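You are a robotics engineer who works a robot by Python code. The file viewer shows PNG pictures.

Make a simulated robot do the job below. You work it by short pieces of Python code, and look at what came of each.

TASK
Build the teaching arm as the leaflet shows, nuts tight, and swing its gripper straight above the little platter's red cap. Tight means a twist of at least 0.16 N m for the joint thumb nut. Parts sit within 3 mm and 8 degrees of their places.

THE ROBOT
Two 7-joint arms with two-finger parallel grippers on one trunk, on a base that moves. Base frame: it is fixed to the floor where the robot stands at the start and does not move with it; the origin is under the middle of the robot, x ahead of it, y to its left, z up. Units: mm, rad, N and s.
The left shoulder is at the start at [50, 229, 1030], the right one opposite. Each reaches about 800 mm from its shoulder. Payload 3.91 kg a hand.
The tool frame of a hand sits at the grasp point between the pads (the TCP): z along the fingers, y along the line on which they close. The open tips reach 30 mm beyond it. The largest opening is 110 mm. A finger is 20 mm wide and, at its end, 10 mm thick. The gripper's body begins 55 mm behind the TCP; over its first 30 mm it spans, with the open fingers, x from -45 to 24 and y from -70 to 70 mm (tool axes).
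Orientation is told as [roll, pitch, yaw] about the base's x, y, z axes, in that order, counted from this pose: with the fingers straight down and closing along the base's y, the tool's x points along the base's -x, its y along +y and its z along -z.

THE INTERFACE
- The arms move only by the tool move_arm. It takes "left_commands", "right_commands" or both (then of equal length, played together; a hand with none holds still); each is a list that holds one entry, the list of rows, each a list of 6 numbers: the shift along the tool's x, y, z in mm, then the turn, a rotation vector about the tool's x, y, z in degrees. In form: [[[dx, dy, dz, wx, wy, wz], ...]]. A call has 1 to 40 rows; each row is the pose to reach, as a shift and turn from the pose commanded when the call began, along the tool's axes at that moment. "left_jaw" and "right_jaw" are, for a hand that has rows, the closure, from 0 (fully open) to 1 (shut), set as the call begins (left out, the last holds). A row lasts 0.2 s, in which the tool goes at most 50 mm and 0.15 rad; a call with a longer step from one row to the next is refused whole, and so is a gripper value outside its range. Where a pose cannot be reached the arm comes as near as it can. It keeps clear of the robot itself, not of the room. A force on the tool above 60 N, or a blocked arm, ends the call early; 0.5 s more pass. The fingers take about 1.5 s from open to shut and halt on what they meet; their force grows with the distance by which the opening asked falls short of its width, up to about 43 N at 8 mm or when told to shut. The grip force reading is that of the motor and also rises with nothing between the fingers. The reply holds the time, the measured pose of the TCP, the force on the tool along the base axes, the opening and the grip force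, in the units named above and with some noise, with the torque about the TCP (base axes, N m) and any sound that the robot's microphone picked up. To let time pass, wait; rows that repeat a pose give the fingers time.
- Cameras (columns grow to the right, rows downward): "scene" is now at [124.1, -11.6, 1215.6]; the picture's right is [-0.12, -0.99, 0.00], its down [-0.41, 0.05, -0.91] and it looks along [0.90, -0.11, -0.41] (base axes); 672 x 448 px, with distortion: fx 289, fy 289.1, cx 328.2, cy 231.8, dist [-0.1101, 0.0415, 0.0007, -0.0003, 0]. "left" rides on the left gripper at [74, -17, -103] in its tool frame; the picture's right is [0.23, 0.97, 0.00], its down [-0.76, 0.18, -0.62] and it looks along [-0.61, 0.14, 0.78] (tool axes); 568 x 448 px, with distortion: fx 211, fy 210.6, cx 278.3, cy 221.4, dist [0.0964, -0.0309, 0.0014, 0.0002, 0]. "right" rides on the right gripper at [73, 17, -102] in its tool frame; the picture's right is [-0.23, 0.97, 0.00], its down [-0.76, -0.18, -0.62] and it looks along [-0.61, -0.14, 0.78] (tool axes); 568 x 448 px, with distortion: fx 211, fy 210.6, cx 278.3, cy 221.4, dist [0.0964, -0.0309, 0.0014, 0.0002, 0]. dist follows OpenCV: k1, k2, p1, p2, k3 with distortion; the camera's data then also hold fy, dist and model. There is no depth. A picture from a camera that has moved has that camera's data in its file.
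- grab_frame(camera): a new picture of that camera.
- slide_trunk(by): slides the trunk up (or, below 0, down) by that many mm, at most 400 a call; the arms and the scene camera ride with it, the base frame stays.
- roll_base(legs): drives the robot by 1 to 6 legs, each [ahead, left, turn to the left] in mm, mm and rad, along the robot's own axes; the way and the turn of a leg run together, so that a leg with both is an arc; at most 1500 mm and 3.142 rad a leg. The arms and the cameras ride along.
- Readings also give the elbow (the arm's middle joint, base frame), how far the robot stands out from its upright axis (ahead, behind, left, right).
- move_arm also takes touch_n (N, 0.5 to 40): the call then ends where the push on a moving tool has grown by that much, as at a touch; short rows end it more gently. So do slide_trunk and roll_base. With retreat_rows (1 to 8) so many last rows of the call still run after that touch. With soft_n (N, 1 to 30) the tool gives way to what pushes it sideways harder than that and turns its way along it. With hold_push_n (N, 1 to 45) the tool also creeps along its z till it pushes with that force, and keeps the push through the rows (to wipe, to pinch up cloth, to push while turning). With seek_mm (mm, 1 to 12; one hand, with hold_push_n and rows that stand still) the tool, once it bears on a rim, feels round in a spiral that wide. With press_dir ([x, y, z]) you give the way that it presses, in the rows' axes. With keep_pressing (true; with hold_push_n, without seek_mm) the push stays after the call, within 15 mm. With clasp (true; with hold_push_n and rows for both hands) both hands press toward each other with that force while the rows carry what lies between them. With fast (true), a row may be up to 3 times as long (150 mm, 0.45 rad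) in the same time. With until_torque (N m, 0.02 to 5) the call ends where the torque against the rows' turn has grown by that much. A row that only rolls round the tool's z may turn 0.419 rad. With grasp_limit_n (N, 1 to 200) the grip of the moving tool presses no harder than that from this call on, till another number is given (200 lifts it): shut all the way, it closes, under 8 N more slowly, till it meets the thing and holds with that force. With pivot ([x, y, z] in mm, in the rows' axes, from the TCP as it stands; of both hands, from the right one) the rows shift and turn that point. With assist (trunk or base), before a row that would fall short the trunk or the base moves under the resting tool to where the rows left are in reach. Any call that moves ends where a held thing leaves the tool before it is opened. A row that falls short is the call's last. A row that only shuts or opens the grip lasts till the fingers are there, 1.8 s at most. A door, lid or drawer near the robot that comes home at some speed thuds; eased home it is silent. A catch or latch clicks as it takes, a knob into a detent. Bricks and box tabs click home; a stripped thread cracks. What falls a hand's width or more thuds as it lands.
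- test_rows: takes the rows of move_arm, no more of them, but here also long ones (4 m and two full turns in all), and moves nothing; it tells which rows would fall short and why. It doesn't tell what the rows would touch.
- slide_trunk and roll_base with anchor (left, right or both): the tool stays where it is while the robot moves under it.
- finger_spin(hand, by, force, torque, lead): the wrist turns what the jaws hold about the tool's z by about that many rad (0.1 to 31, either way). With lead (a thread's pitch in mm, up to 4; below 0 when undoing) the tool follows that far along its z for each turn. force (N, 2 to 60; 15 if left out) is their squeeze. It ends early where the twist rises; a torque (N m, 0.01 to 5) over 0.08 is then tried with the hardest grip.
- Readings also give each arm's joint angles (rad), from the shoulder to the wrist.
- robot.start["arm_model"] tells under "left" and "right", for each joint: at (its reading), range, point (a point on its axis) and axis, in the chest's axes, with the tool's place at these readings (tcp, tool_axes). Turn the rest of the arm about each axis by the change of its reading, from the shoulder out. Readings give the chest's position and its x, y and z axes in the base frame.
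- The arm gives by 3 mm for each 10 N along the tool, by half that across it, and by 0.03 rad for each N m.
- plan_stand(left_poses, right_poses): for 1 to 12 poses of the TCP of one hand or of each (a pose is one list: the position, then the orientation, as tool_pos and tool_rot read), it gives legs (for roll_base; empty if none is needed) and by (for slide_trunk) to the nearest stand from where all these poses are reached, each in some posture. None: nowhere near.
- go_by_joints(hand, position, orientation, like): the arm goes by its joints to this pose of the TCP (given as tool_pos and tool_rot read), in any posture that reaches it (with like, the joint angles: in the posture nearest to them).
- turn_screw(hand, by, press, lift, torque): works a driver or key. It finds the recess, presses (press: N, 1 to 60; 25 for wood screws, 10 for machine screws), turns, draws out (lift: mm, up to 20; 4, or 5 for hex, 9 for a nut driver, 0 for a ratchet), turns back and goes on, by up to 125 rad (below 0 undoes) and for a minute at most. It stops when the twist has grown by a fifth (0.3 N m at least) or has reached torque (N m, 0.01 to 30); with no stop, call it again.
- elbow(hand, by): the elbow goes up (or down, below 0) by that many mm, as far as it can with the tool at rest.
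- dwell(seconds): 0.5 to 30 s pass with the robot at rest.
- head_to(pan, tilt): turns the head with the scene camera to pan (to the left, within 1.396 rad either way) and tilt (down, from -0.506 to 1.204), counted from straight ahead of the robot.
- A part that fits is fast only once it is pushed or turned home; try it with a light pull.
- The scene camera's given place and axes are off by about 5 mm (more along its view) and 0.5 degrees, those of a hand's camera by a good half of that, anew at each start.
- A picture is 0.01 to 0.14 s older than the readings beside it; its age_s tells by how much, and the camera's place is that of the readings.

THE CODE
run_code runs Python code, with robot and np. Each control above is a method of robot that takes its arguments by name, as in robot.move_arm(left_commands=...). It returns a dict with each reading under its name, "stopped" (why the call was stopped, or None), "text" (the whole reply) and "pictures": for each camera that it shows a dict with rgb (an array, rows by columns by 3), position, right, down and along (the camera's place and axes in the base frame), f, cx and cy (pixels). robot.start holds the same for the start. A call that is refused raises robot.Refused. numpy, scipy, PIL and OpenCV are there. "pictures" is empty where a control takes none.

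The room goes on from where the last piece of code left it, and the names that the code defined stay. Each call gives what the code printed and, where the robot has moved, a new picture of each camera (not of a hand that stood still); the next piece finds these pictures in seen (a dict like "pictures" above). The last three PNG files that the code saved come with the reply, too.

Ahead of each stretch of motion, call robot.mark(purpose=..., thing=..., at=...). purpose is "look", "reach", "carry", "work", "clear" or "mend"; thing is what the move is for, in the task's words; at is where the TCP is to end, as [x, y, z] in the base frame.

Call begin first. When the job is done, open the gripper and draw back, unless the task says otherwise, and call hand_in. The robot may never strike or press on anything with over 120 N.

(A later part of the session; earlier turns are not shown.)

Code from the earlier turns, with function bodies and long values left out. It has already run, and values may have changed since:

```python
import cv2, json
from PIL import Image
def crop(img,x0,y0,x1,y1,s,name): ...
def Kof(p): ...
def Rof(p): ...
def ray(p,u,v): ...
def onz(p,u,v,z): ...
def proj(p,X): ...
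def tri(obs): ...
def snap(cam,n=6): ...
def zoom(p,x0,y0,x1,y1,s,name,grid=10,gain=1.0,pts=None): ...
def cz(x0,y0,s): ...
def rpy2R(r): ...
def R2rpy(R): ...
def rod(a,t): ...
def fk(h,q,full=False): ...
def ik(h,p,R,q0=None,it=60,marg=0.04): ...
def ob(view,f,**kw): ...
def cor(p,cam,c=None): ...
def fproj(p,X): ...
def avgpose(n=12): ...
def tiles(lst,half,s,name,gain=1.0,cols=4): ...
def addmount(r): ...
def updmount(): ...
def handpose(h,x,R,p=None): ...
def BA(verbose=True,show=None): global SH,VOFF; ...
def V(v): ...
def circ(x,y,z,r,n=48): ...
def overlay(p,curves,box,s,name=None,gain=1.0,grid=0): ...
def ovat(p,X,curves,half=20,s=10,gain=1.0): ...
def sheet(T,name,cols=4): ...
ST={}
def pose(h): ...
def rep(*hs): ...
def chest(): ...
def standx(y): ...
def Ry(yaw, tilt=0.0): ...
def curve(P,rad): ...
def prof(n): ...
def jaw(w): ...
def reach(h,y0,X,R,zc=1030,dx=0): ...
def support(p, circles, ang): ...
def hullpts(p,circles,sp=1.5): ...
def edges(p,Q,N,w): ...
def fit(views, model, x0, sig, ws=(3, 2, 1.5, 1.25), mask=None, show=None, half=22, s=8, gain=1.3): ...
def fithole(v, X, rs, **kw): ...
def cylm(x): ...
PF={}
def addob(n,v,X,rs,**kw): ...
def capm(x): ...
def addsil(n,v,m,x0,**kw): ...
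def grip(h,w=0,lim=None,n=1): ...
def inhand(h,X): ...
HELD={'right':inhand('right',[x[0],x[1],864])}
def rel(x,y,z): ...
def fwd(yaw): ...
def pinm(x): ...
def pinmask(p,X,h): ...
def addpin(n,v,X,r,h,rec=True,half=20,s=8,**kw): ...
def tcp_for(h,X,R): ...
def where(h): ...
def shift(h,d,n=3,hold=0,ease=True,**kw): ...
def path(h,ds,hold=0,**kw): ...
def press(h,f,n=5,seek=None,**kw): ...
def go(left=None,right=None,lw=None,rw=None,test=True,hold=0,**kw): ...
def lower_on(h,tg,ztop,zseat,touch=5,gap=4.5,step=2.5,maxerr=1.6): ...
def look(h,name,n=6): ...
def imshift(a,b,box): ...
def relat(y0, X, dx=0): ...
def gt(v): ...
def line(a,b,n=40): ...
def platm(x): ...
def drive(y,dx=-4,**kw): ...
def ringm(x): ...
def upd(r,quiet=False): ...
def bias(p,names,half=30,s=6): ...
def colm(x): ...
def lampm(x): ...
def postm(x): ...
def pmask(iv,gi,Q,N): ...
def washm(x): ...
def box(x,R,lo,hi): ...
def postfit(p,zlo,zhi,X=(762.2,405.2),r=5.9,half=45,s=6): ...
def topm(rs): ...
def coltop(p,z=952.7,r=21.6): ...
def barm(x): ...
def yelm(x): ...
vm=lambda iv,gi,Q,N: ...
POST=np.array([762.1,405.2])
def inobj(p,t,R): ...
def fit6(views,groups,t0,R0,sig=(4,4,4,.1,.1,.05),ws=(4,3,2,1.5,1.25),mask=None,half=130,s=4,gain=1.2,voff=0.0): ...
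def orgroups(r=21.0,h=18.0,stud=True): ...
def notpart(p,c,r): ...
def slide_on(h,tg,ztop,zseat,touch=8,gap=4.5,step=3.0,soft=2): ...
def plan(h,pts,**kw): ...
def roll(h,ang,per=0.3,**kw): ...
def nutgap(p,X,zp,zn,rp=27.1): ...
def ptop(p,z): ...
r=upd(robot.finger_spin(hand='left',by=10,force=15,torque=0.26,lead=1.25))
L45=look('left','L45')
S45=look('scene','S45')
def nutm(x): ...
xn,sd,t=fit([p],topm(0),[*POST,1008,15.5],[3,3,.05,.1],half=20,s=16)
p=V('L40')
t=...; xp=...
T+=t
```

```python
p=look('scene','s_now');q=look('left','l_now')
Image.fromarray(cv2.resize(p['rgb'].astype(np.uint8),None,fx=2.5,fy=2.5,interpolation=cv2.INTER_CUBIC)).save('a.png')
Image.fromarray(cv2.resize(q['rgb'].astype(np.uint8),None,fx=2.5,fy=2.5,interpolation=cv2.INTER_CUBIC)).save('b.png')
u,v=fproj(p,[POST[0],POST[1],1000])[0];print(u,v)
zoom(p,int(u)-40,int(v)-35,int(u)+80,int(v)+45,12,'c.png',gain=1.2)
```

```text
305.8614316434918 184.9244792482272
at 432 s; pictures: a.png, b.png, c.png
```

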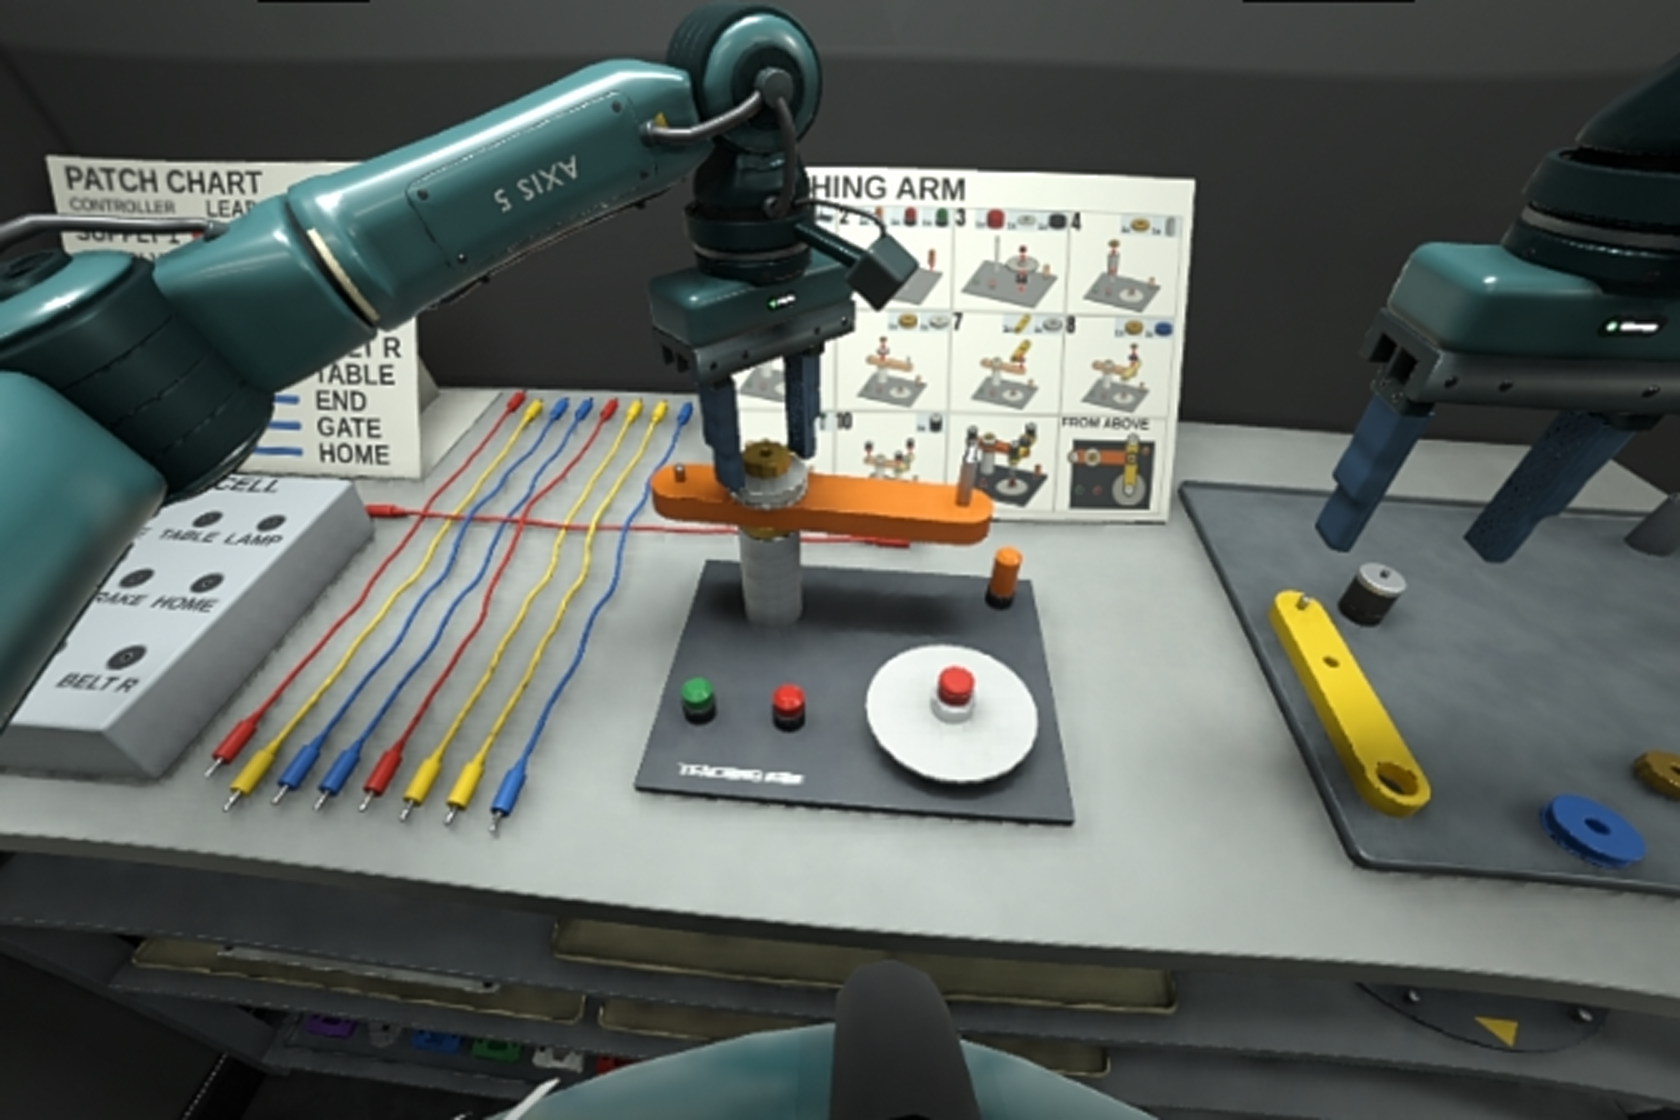

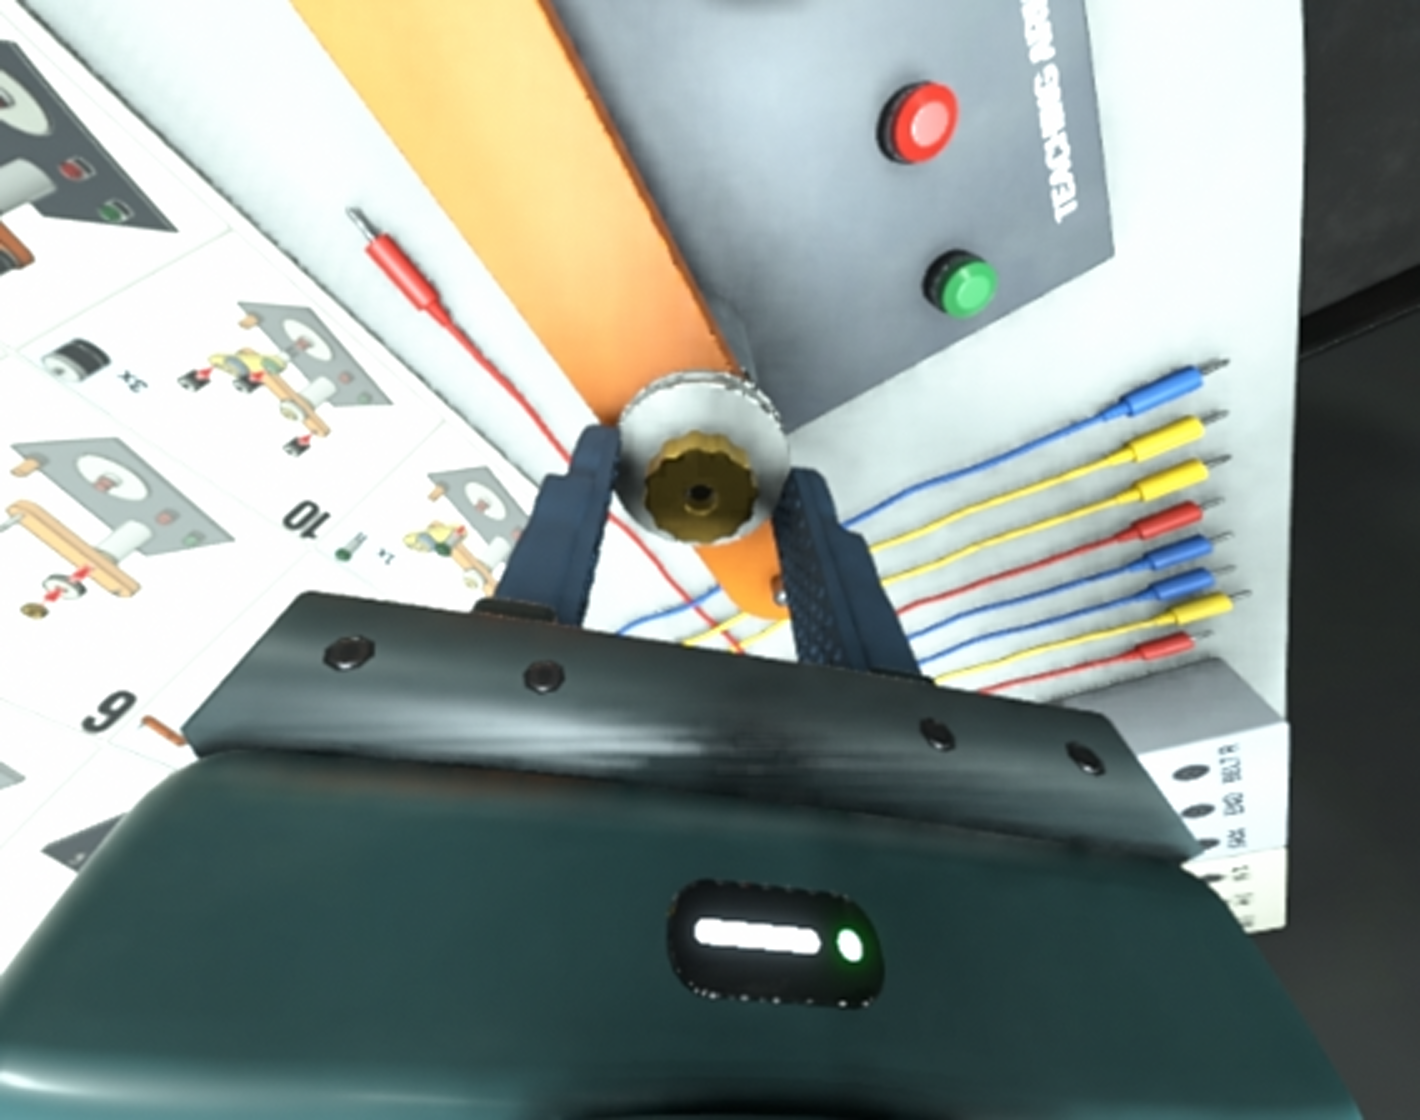

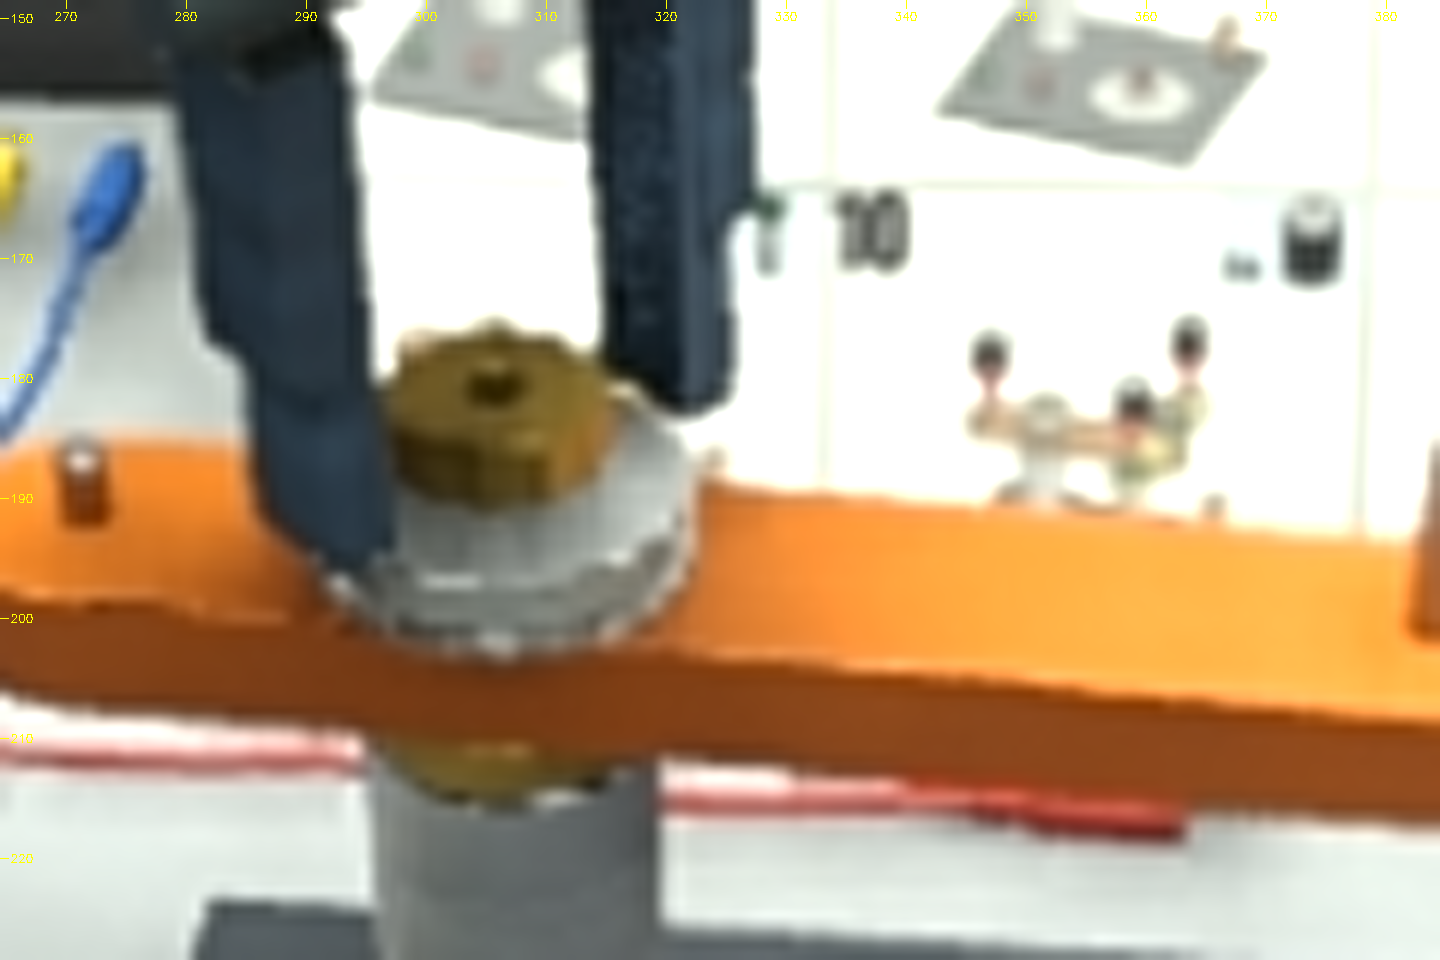

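```python
HELD['left']=None
robot.mark(purpose='work',thing='joint thumb nut on the post',at=[760.6,404.7,1028.1])
grip('left',0,25)
y0=ST['left_tool_rot'][2]
n=30
rows=[[0,0,0,0,0,0]]*2+[[0,0,0,0,0,float(np.degrees(0.015*(i+1)))] for i in range(n)]
r=upd(robot.move_arm(left_commands=[rows],until_torque=0.22));rep('left')
print('turned',y0-ST['left_tool_rot'][2]);print(r['text'])
```

```text
L [760.6, 404.8, 1028.0] [-0.013, 0.01, 0.739] F [-0.3, -1.1, -0.1] T [-0.01, 0.0, 0.01] w 30.4 g 23.8 q [1.66, 0.34, -1.33, 1.36, -1.53, 1.84, -1.33] t 433.2
!! stopped in row 5 (left hand): the torque grew by the amount asked; the commanded pose is now the measured one []
L [760.6, 404.7, 1028.0] [-0.009, 0.008, 0.728] F [-0.1, 0.5, -0.3] T [0.02, 0.02, -0.17] w 30.4 g 23.4 q [1.68, 0.35, -1.36, 1.36, -1.51, 1.82, -1.34] t 434.6
turned 0.01100000000000001
time: 434.6
left_tool_pos: [760.6, 404.7, 1028.0]
left_tool_rot: [-0.009, 0.008, 0.728]
left_force: [-0.1, 0.5, -0.3]
left_wrist_torque: [0.02, 0.02, -0.17]
left_width: 30.4
left_grasp_force: 23.4
left_joint angles: [1.681, 0.347, -1.36, 1.36, -1.513, 1.822, -1.34]
left_elbow: [605.7, 649.7, 1139.1]
right_tool_pos: [632.8, 76.5, 1080.9]
right_tool_rot: [0.002, -0.001, -0.053]
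right_force: [0.4, -0.2, 0.2]
right_wrist_torque: [0.03, -0.02, -0.03]
right_width: 65.9
right_grasp_force: 0.1
right_joint angles: [2.0, 1.005, -1.541, 1.901, -1.216, 1.857, -2.18]
right_elbow: [442.0, -136.2, 1177.3]
left joints allow a turn about the tool's z of: [1.571, -4.363]
trunk travel left (down, up): [-322.0, 181.0]
robot x, y, heading: [242.7, 351.2, -0.047]
stands out: [568.0, 295.0, 384.0, 543.0]
chest position: [246.6, 349.4, 1101.8]
chest axes: [[0.9991, -0.0413, 0.0], [0.0413, 0.9991, 0.0], [0.0, 0.0, 1.0]]
head pan, tilt: [0.082, 0.723]
stops so far: 1
stopped in row 5 (left hand): the torque grew by the amount asked; the commanded pose is now the measured one
at 435 s; pictures: scene, left
```

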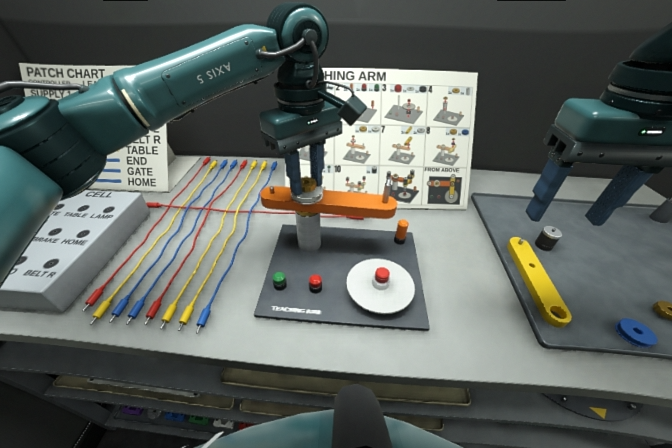

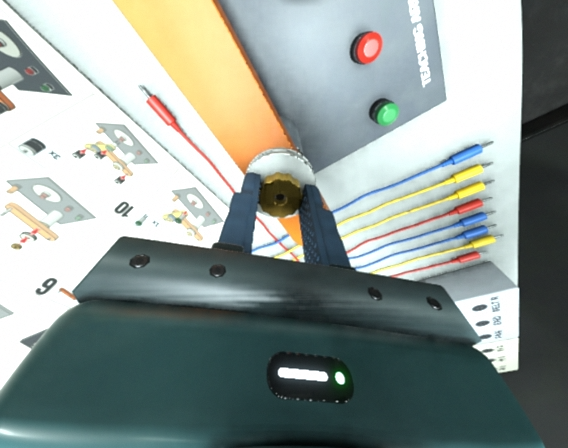

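```python
def meanT(h,n=12):
    F=[];T=[]
    for i in range(n):
        r=robot.grab_frame(camera=h)
        if h+'_wrist_torque' not in r: print(r.keys());return
        F.append(r[h+'_force']);T.append(r[h+'_wrist_torque'])
    print('F',np.mean(F,0).round(2),'T',np.mean(T,0).round(3),'sd',np.std(T,0).round(3),r[h+'_tool_rot'],r['time'])
meanT('left')
```

```text
dict_keys(['stopped', 'text', 'taken', 'pictures'])
at 435 s; pictures: none, as the robot has not moved
```

```python
rows=[[0,0,0,0,0,float(np.degrees(0.005*(i+1)))] for i in range(5)];rows+=[rows[-1]]*2
r=upd(robot.move_arm(left_commands=[rows]));rep('left')
```

```text
L [760.7, 404.8, 1028.0] [-0.009, 0.009, 0.717] F [0.1, 0.0, -0.4] T [0.01, 0.04, 0.34] w 30.4 g 23.6 q [1.72, 0.35, -1.42, 1.36, -1.47, 1.78, -1.35] t 436.0
at 436 s; pictures: scene
```

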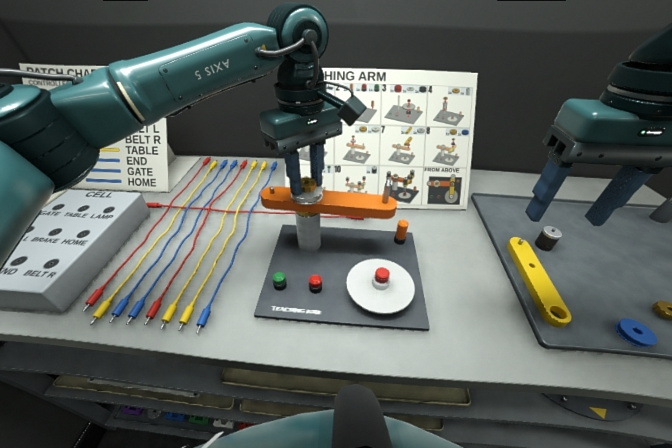

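```python
SW=np.array([691.8,-403,893.3]);ya=3.091
yg=np.array([713.3,-9,897])+45*np.array([np.cos(ya),np.sin(ya),0])
for y0 in (0,50,100,150,200,230):
    print(y0,'R sw',[reach('right',y0,SW+[0,0,dz],Ry(-0.4),1100,-4)[0] for dz in (0,60)],reach('right',y0,SW,Ry(-0.4),1100,-4)[1],
      '\n   L yel',[reach('left',y0,yg+[0,0,dz],Ry(ya-np.pi),1100,-4)[0] for dz in (0,60)],reach('left',y0,yg,Ry(ya-np.pi),1100,-4)[1])
```

```text
0 R sw [np.float64(0.3), np.float64(0.0)] [1.69, 1.12, -1.78, 1.6, -1.52, 1.47, -2.32] 
   L yel [np.float64(0.0), np.float64(0.1)] [1.83, 0.25, -1.93, 1.66, -1.33, 1.27, -1.82]
50 R sw [np.float64(0.0), np.float64(0.2)] [1.68, 1.18, -1.78, 1.5, -1.52, 1.47, -2.46] 
   L yel [np.float64(0.0), np.float64(0.1)] [1.82, 0.09, -1.92, 1.53, -1.29, 1.27, -1.8]
100 R sw [np.float64(0.1), np.float64(0.0)] [1.68, 1.21, -1.78, 1.38, -1.51, 1.48, -2.62] 
   L yel [np.float64(0.0), np.float64(0.0)] [1.81, -0.07, -1.92, 1.36, -1.25, 1.28, -1.81]
150 R sw [np.float64(0.0), np.float64(0.3)] [1.67, 1.21, -1.78, 1.22, -1.5, 1.48, -2.79] 
   L yel [np.float64(0.1), np.float64(0.0)] [1.79, -0.23, -1.91, 1.16, -1.21, 1.31, -1.84]
200 R sw [np.float64(0.9), np.float64(1.6)] [1.52, 1.19, -1.56, 1.01, -1.57, 1.53, -2.96] 
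   L yel [np.float64(4.3), np.float64(5.1)] [1.54, -0.36, -1.57, 0.93, -1.6, 1.55, -1.85]
230 R sw [np.float64(21.4), np.float64(22.7)] [1.46, 1.21, -1.46, 0.99, -1.63, 1.54, -2.96] 
   L yel [np.float64(56.5), np.float64(49.6)] [1.46, -0.36, -1.44, 0.88, -1.76, 1.6, -1.79]
at 436 s; pictures: none, as the robot has not moved
```

```python
robot.mark(purpose='clear',thing='joint thumb nut on the post',at=[760.6,404.7,1085])
grip('left',48,30)
YG=np.array([713.3,-9,0])+9*np.array([np.cos(ya),np.sin(ya),0])
pl=relat(150,YG+[0,0,1010],-4);pr=relat(150,[691.8,-403,955],-4);print(pl,pr)
robot.mark(purpose='reach',thing='yellow link and steel washer',at=[float(YG[0]),float(YG[1]),1010])
x,_=pose('left')
go(left=dict(pts=[[x[0],x[1],1095],[pl[0],pl[1],1095],pl],R=Ry(ya-np.pi),rad=40,turn=(0.2,0.9)),
   right=dict(pts=[[pr[0],pr[1],1040],pr],R=Ry(-1.8),rad=70),lw=56,rw=50)
drive(150)
rep()
```

```text
L [760.7, 404.7, 1028.0] [-0.012, 0.008, 0.709] F [0.9, 0.6, 0.1] T [-0.03, 0.02, -0.04] w 48.1 g 0.1 q [1.72, 0.35, -1.42, 1.36, -1.47, 1.78, -1.36] t 436.6
[ 712.07104008  192.57735648 1010.        ] [ 701.01420984 -201.90278115  955.        ]
L [713.8, 193.5, 1009.8] [0.001, 0.003, -0.048] F [0.0, 1.1, 0.3] T [-0.02, 0.02, 0.01] w 56.6 g 0.0 q [1.78, -0.27, -1.53, 0.87, -1.4, 1.68, -1.99] t 440.0
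R [702.7, -203.6, 954.9] [0.001, -0.005, -1.803] F [0.2, -0.2, -0.2] T [0.02, 0.05, -0.02] w 50.3 g 0.0 q [1.75, 1.2, -1.7, 1.19, -1.53, 1.64, -1.4] t 440.0
base [239.0, 150.5, 1104.1] [0.9992, -0.0397, 0.0]
L [707.5, -7.0, 1010.0] [0.004, 0.003, -0.047] F [0.3, 0.2, -0.7] T [0.04, 0.0, -0.02] w 56.6 g 0.0 q [1.78, -0.27, -1.53, 0.87, -1.4, 1.68, -1.99] t 442.2
R [695.9, -403.0, 954.7] [0.001, -0.003, -1.799] F [0.1, 0.2, 1.5] T [0.01, -0.03, 0.04] w 50.3 g 0.1 q [1.75, 1.2, -1.7, 1.19, -1.53, 1.64, -1.4] t 442.2
at 442 s; pictures: scene, right, left
```

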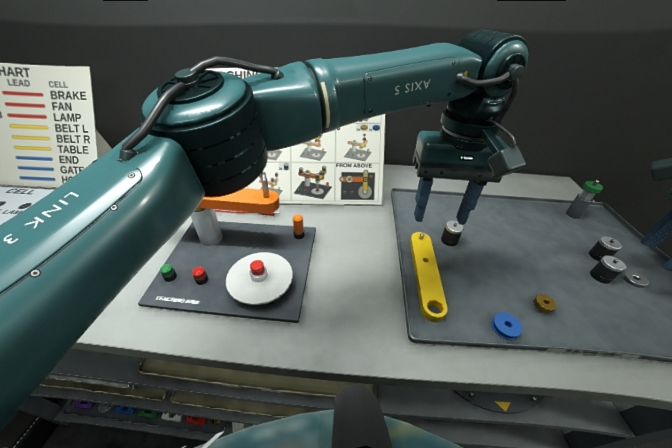

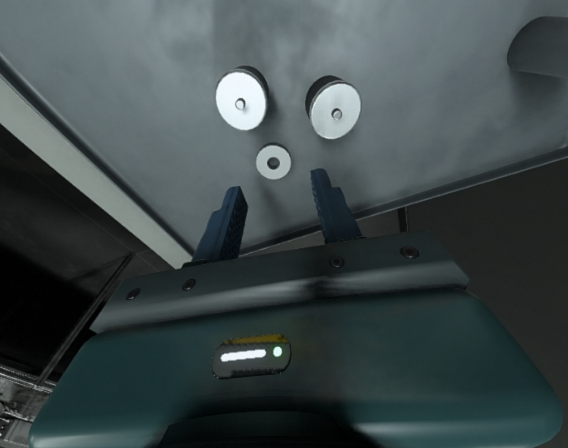

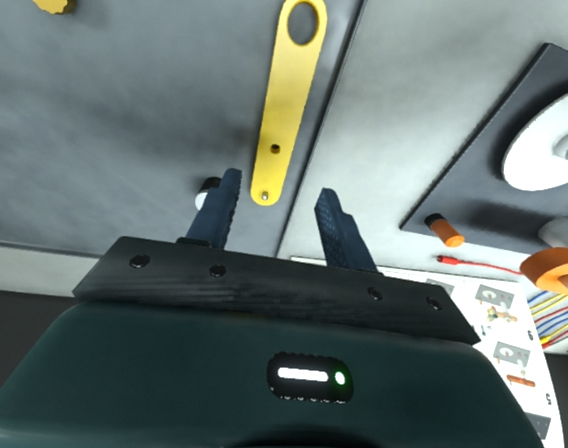

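```python
R=look('right','R50');L=look('left','L50');S=look('scene','S50')
x,sd,T=fit([R],topm(0),[691.8,-403,869.3,16.5,5.7],[5,5,.02,1,1],half=30,s=8);print('washer',x.round(1),sd.round(2));SWp=x.copy()
x,sd,T2=fit([L],yelm,list(PF['yellow'][:6])+[863.3,14]+list(PF['yellow'][8:]),[4,4,.05,2,2,1,.02,.02,.5,2,.5],half=120,s=4);print('yellow',x.round(2),sd.round(2));YP=x.copy()
for n,(u,v) in dict(m2=(241,101),m3=(334,111)).items(): print(n,onz(R,u,v,900).round(1))
Image.fromarray(T[0]).save('a.png');Image.fromarray(T2[0]).save('b.png');zoom(R,200,55,380,190,7,'c.png')
```

```text
washer [ 690.8 -404.5  869.3   16.7    6. ] [0.1  0.1  0.02 0.08 0.13]
yellow [714.79  -9.84   3.09  99.96  58.93  19.18 863.3   14.     5.17 100.24
  12.37] [0.25 0.1  0.   0.49 0.58 0.11 0.02 0.02 0.17 0.26 0.06]
m2 [ 697.7 -345.8  900. ]
m3 [ 751.3 -378.9  900. ]
at 442 s; pictures: a.png, b.png, c.png
```

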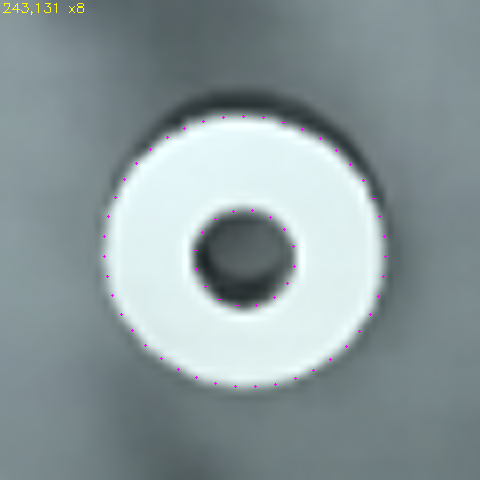

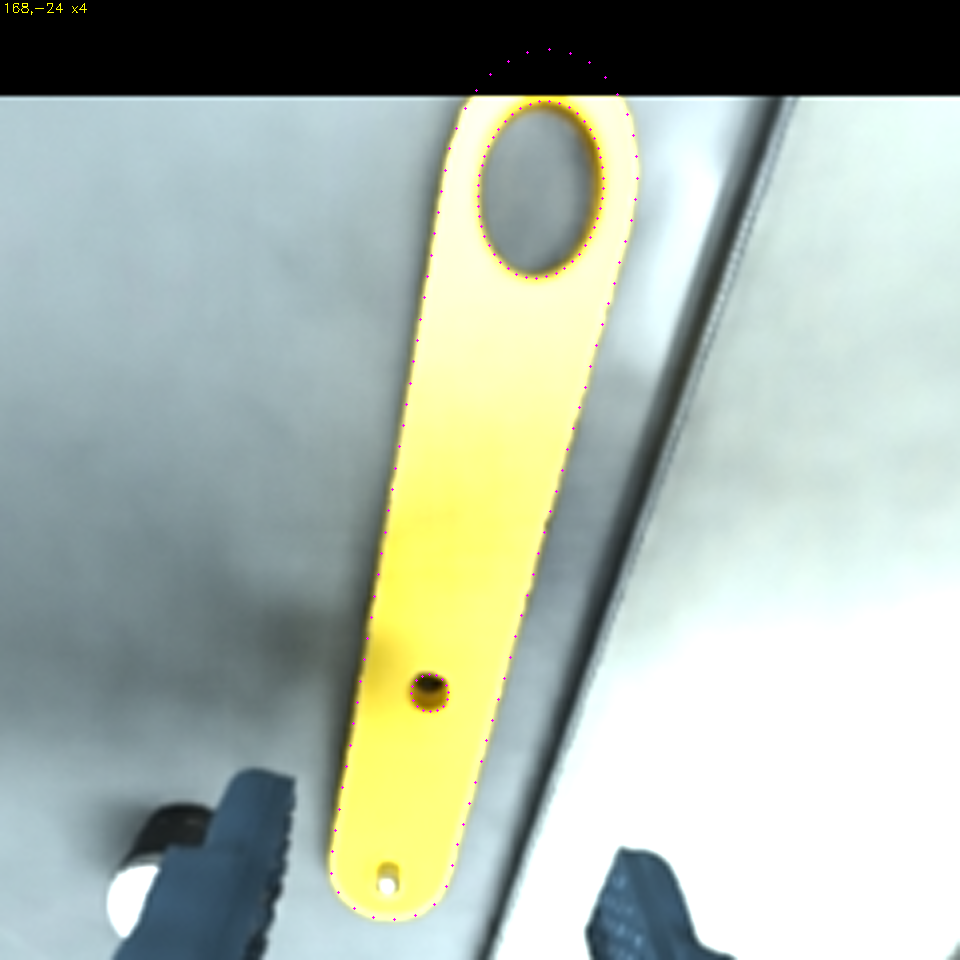

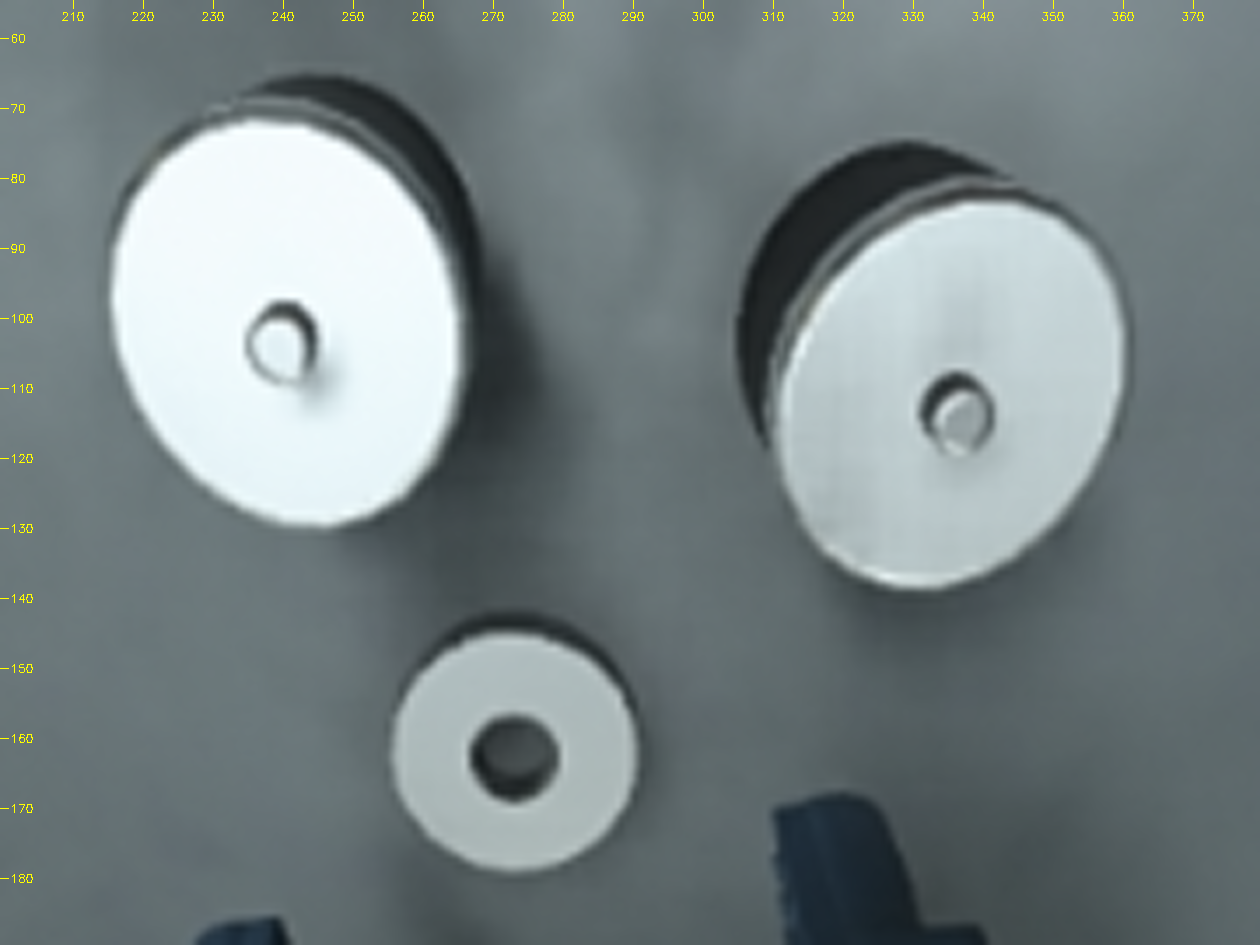

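```python
print('rim foot',onz(L,297,172,863.3).round(1),onz(L,305,140,863.3).round(1))
ya=YP[2];YG=np.array([YP[0],YP[1],896.3])+9*np.array([np.cos(ya),np.sin(ya),0])
robot.mark(purpose='reach',thing='yellow link and steel washer',at=[float(v) for v in YG])
go(left=dict(pts=[YG+[0,0,45],YG],R=Ry(ya-np.pi),step=22,rad=20),right=dict(pts=[[SWp[0],SWp[1],925],[SWp[0],SWp[1],898]],R=Ry(-1.8),step=10,rad=15),lw=48,rw=44)
L=look('left','L51');R=look('right','R51')
Image.fromarray(np.hstack([overlay(L,[],(200,100,370,270),5),overlay(R,[],(200,110,370,280),5)])).save('a.png')
```

```text
rim foot [743.7  23.7 863.3] [703.9  23.4 863.3]
L [704.7, -8.2, 895.6] [0.003, 0.001, -0.047] F [-0.9, 0.2, 0.8] T [0.01, -0.01, -0.02] w 47.9 g 0.0 q [1.58, -0.26, -1.66, 0.94, -1.51, 1.51, -1.95] t 444.2
R [689.7, -403.3, 898.5] [0.001, -0.003, -1.799] F [0.2, 0.1, 0.4] T [0.02, 0.0, 0.0] w 44.3 g 0.0 q [1.64, 1.22, -1.72, 1.22, -1.52, 1.5, -1.39] t 444.2
at 444 s; pictures: scene, right, left, a.png
```

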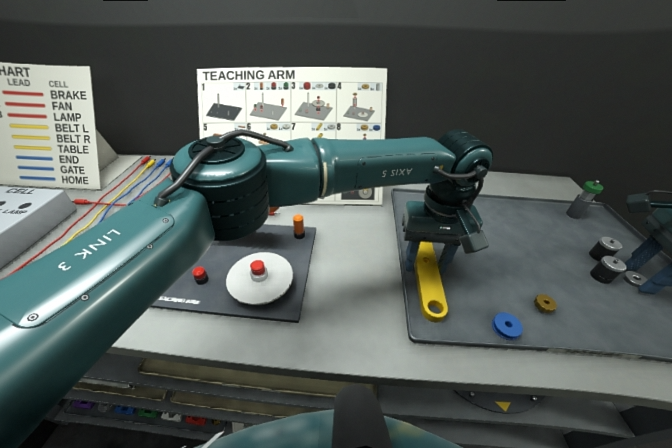

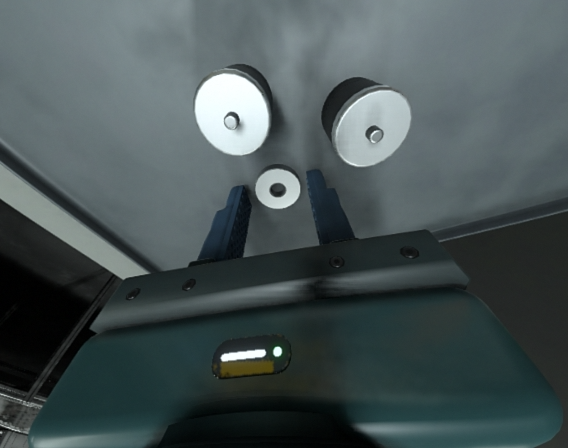

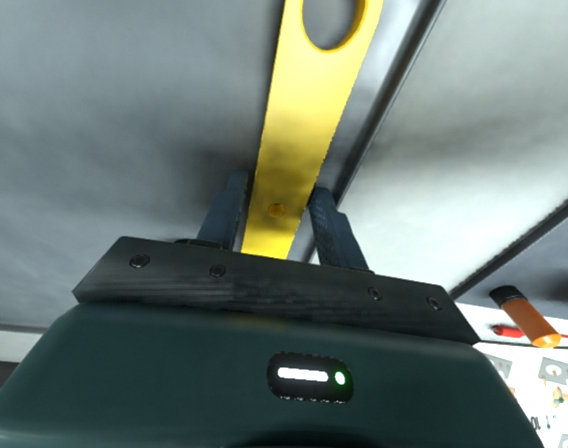

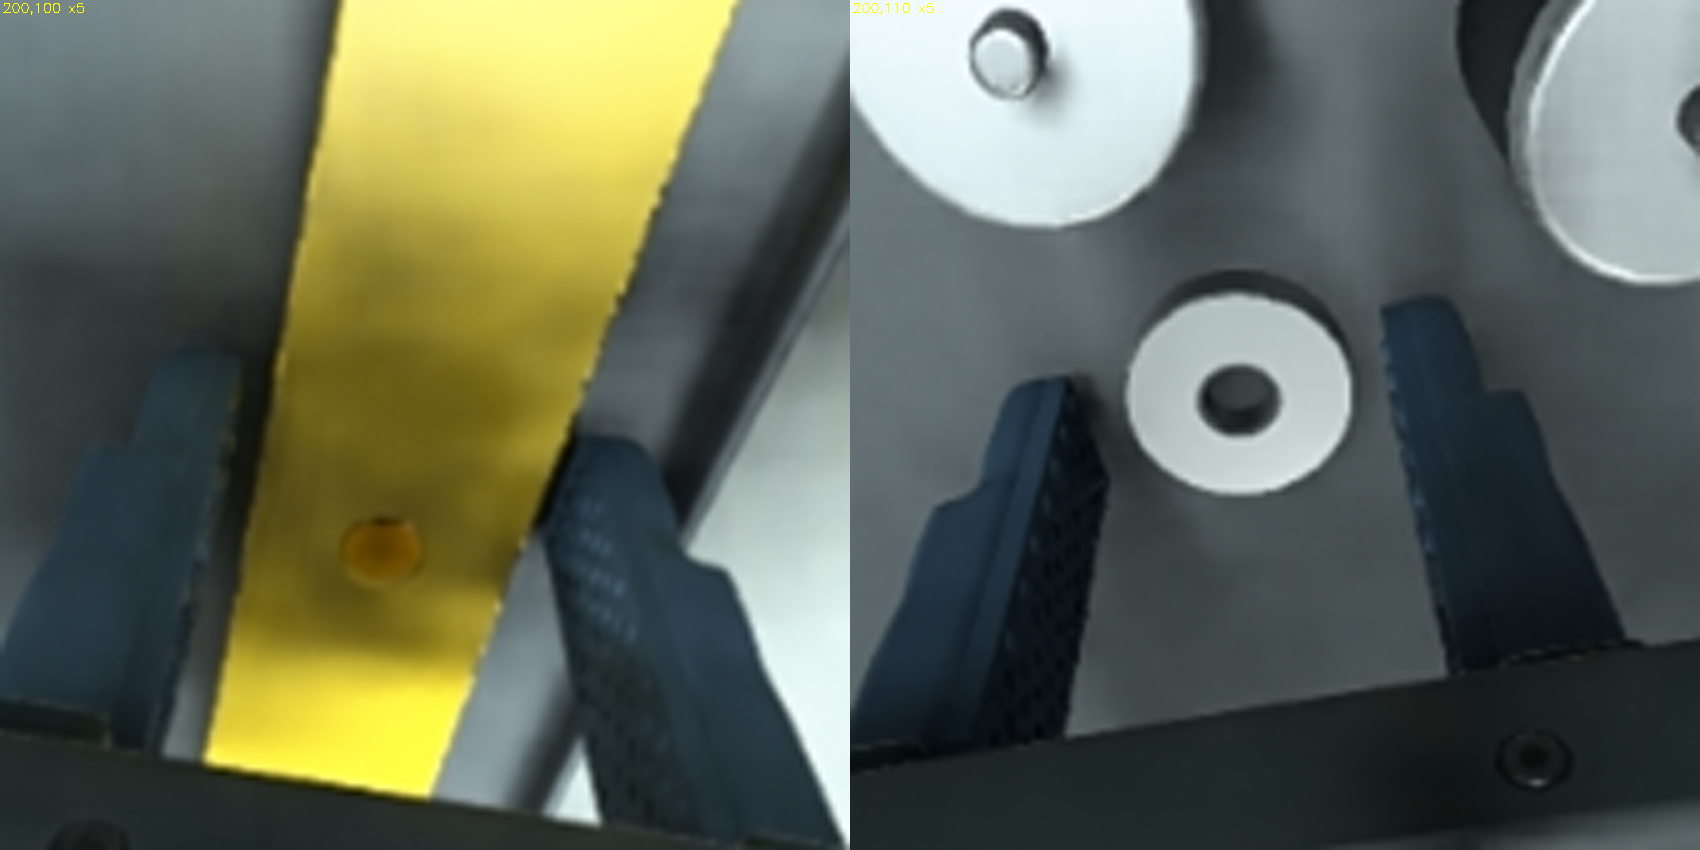

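```python
print(ST['left_elbow'])
x,sd,T=fit([R],topm(0),[*SWp[:2],869.3,16.6,6],[5,5,.02,1,1],half=30,s=8);print('washer',x.round(1));SWp=x.copy()
t,_=pose('right');e=np.r_[SWp[:2]-t[:2],0];print(e.round(1))
robot.mark(purpose='reach',thing='steel washer',at=[float(SWp[0]),float(SWp[1]),893.5])
path('right',[e*min(1,(k+1)/2)+[0,0,-1.2*(k+1)] for k in range(7)],touch_n=2.5)
```

```text
[591.0, 268.3, 1104.5]
washer [ 690.  -403.5  869.3   16.9    6. ]
[ 0.3 -0.2  0. ]
!! stopped in row 6 (right hand): the force on the tool changed by as much as was asked; the commanded pose now lies on the row's line, as far along as the tool got []
R [690.5, -403.8, 893.9] [0.001, -0.003, -1.799] F [-0.4, 0.4, 0.3] T [0.02, -0.04, 0.04] w 44.3 g 0.0 q [1.63, 1.22, -1.72, 1.22, -1.52, 1.49, -1.39] t 446.0
at 446 s; pictures: scene, right
```

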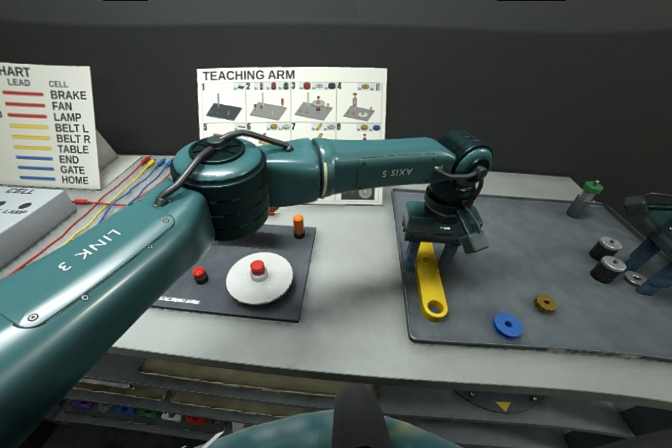

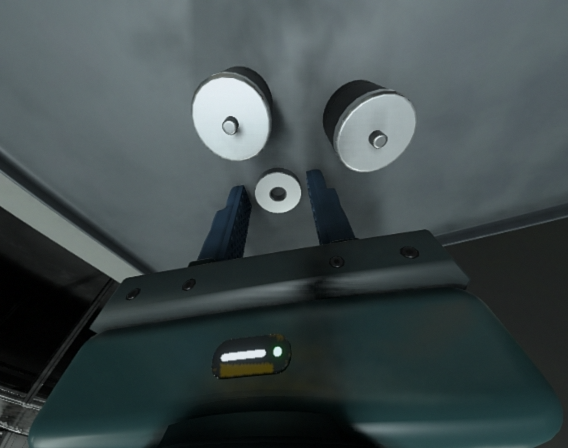

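```python
r=upd(robot.move_arm(left_commands=[[[0]*6]],right_commands=[[[0]*6]],left_jaw=1.0,right_jaw=1.0,grasp_limit_n=28));rep()
L=look('left','L52');R=look('right','R52')
zf=pose('right')[0][2]-30.3
x,sd,T=fit([R],topm(0),[*SWp[:2],zf+6,16.6,6],[5,5,.02,1,1],half=30,s=12);print('washer',x.round(1));HELD['right']=inhand('right',[x[0],x[1],zf]);print(HELD['right'].round(2))
x,sd,T2=fit([L],yelm,YP,[4,4,.05,.1,.1,.1,1.5,.02,.1,.1,.1],half=130,s=4,mask=lambda iv,gi,Q,N:(Q[:,1]<250)&(Q[:,1]>3));print('yellow',x.round(2),sd.round(2))
HELD['left']=inhand('left',[x[0],x[1],x[6]]);YD=pose('left')[1].T@np.array([np.cos(x[2]),np.sin(x[2]),0]);print(HELD['left'].round(2),YD.round(3))
Image.fromarray(T[0]).save('a.png');Image.fromarray(T2[0]).save('b.png')
```

```text
L [704.5, -8.3, 895.9] [0.003, 0.001, -0.047] F [-1.0, 0.2, -0.1] T [-0.01, 0.02, -0.01] w 37.6 g 25.5 q [1.58, -0.26, -1.66, 0.94, -1.51, 1.51, -1.95] t 447.1
R [690.5, -404.3, 894.2] [0.001, -0.003, -1.799] F [-0.6, -1.5, -0.5] T [-0.04, -0.03, 0.0] w 32.7 g 25.2 q [1.63, 1.22, -1.72, 1.22, -1.52, 1.49, -1.39] t 447.1
washer [ 690.2 -403.9  869.9   16.9    6.1]
[ 0.4  -0.42 30.3 ]
yellow [713.53  -8.13   3.1   99.96  58.93  19.17 862.98  14.     5.14 100.24
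  12.35] [0.12 0.09 0.   0.1  0.1  0.07 0.29 0.02 0.08 0.1  0.06]
[-9.04  0.49 32.92] [ 1.    -0.003  0.001]
at 447 s; pictures: scene, right, left, a.png, b.png
```

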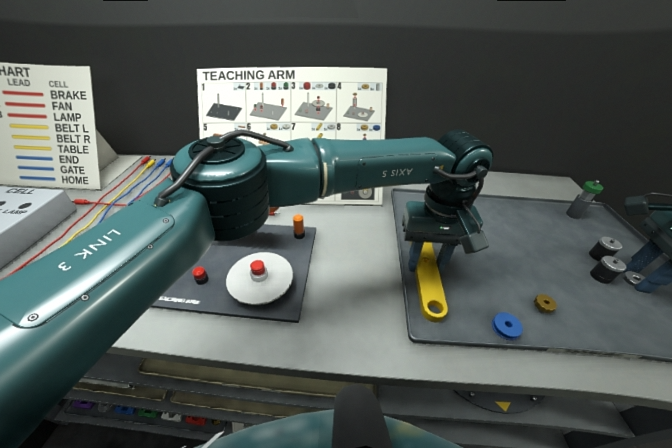

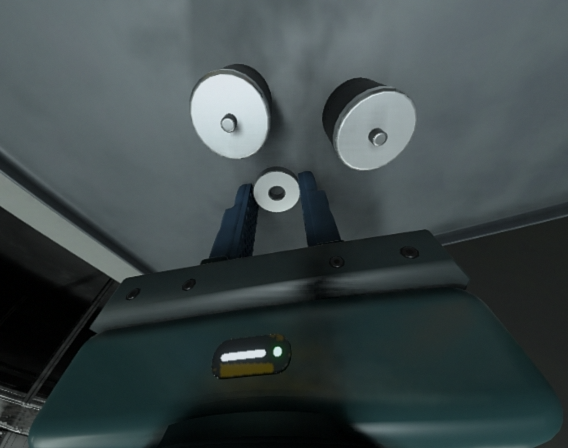

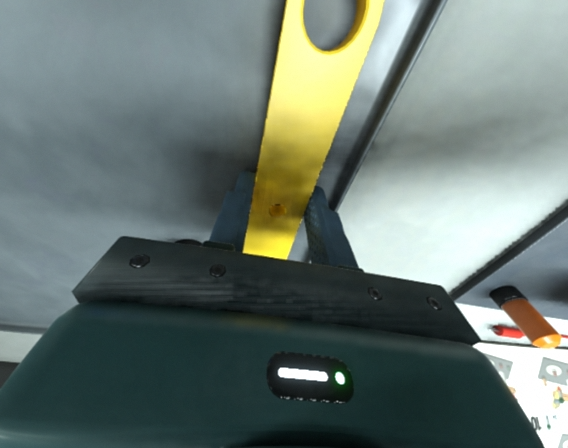

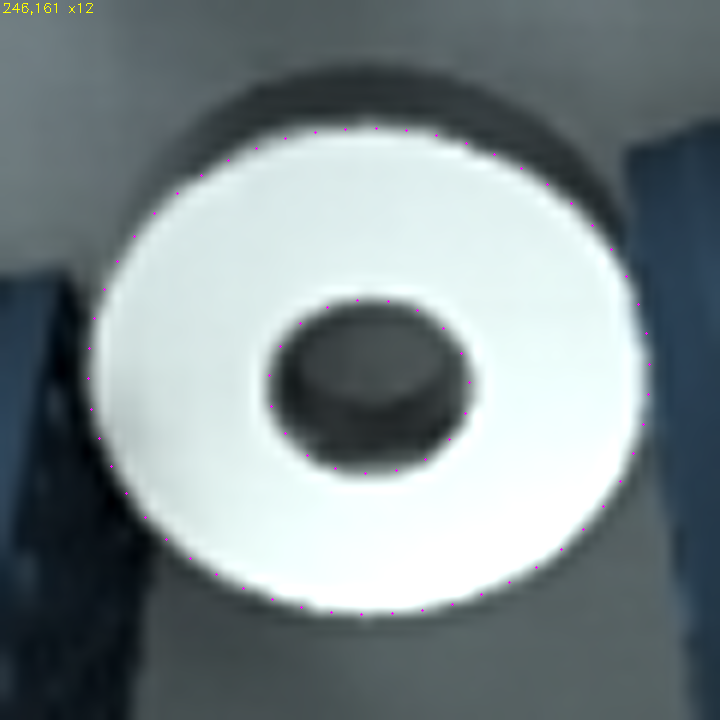

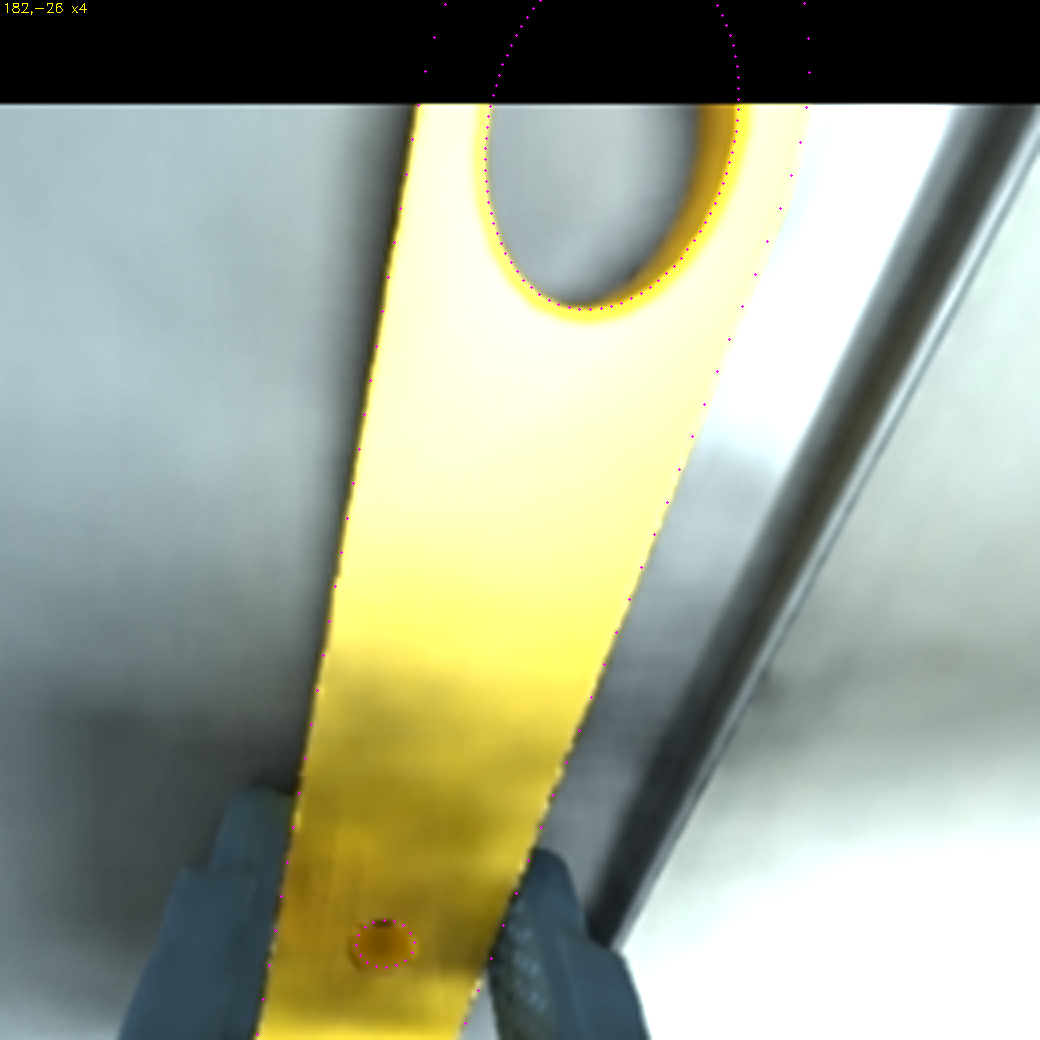

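```python
STUD=np.array([754.5,276.7])
for y0 in (230,250,270,290,310):
    f=lambda X,yaw:float(reach('right',y0,np.array(X,float),Ry(yaw),1110,-4)[0])
    print(y0,'stud',[f([*STUD,z],-0.5) for z in (1010,1060,1100)],'blue',[f([588.6,-114,z],-0.8) for z in (894,960)],'nut',[f([629.5,-196,z],-0.8) for z in (894,960)],'m1',[f([784.7,-76.6,z],-0.8) for z in (905,960)])
print(reach('right',270,np.array([*STUD,1060]),Ry(-0.5),1110,-4),reach('right',270,np.array([629.5,-196,894]),Ry(-0.8),1110,-4))
```

```text
230 stud [0.2, 0.2, 0.3] blue [0.0, 0.1] nut [0.0, 0.0] m1 [0.0, 0.0]
250 stud [0.1, 0.1, 0.1] blue [0.0, 0.0] nut [0.0, 0.0] m1 [0.1, 0.0]
270 stud [0.0, 0.0, 0.0] blue [0.0, 0.0] nut [0.0, 0.0] m1 [0.1, 0.0]
290 stud [0.0, 0.0, 0.0] blue [0.0, 0.0] nut [0.1, 0.0] m1 [0.1, 0.0]
310 stud [0.0, 0.0, 0.0] blue [0.1, 0.0] nut [0.2, 0.0] m1 [0.3, 0.1]
(np.float64(0.0), [1.96, 0.02, -1.73, 1.07, -1.16, 1.63, -1.66]) (np.float64(0.0), [1.77, 1.41, -1.87, 1.77, -1.56, 1.46, -2.04])
at 447 s; pictures: none, as the robot has not moved
```

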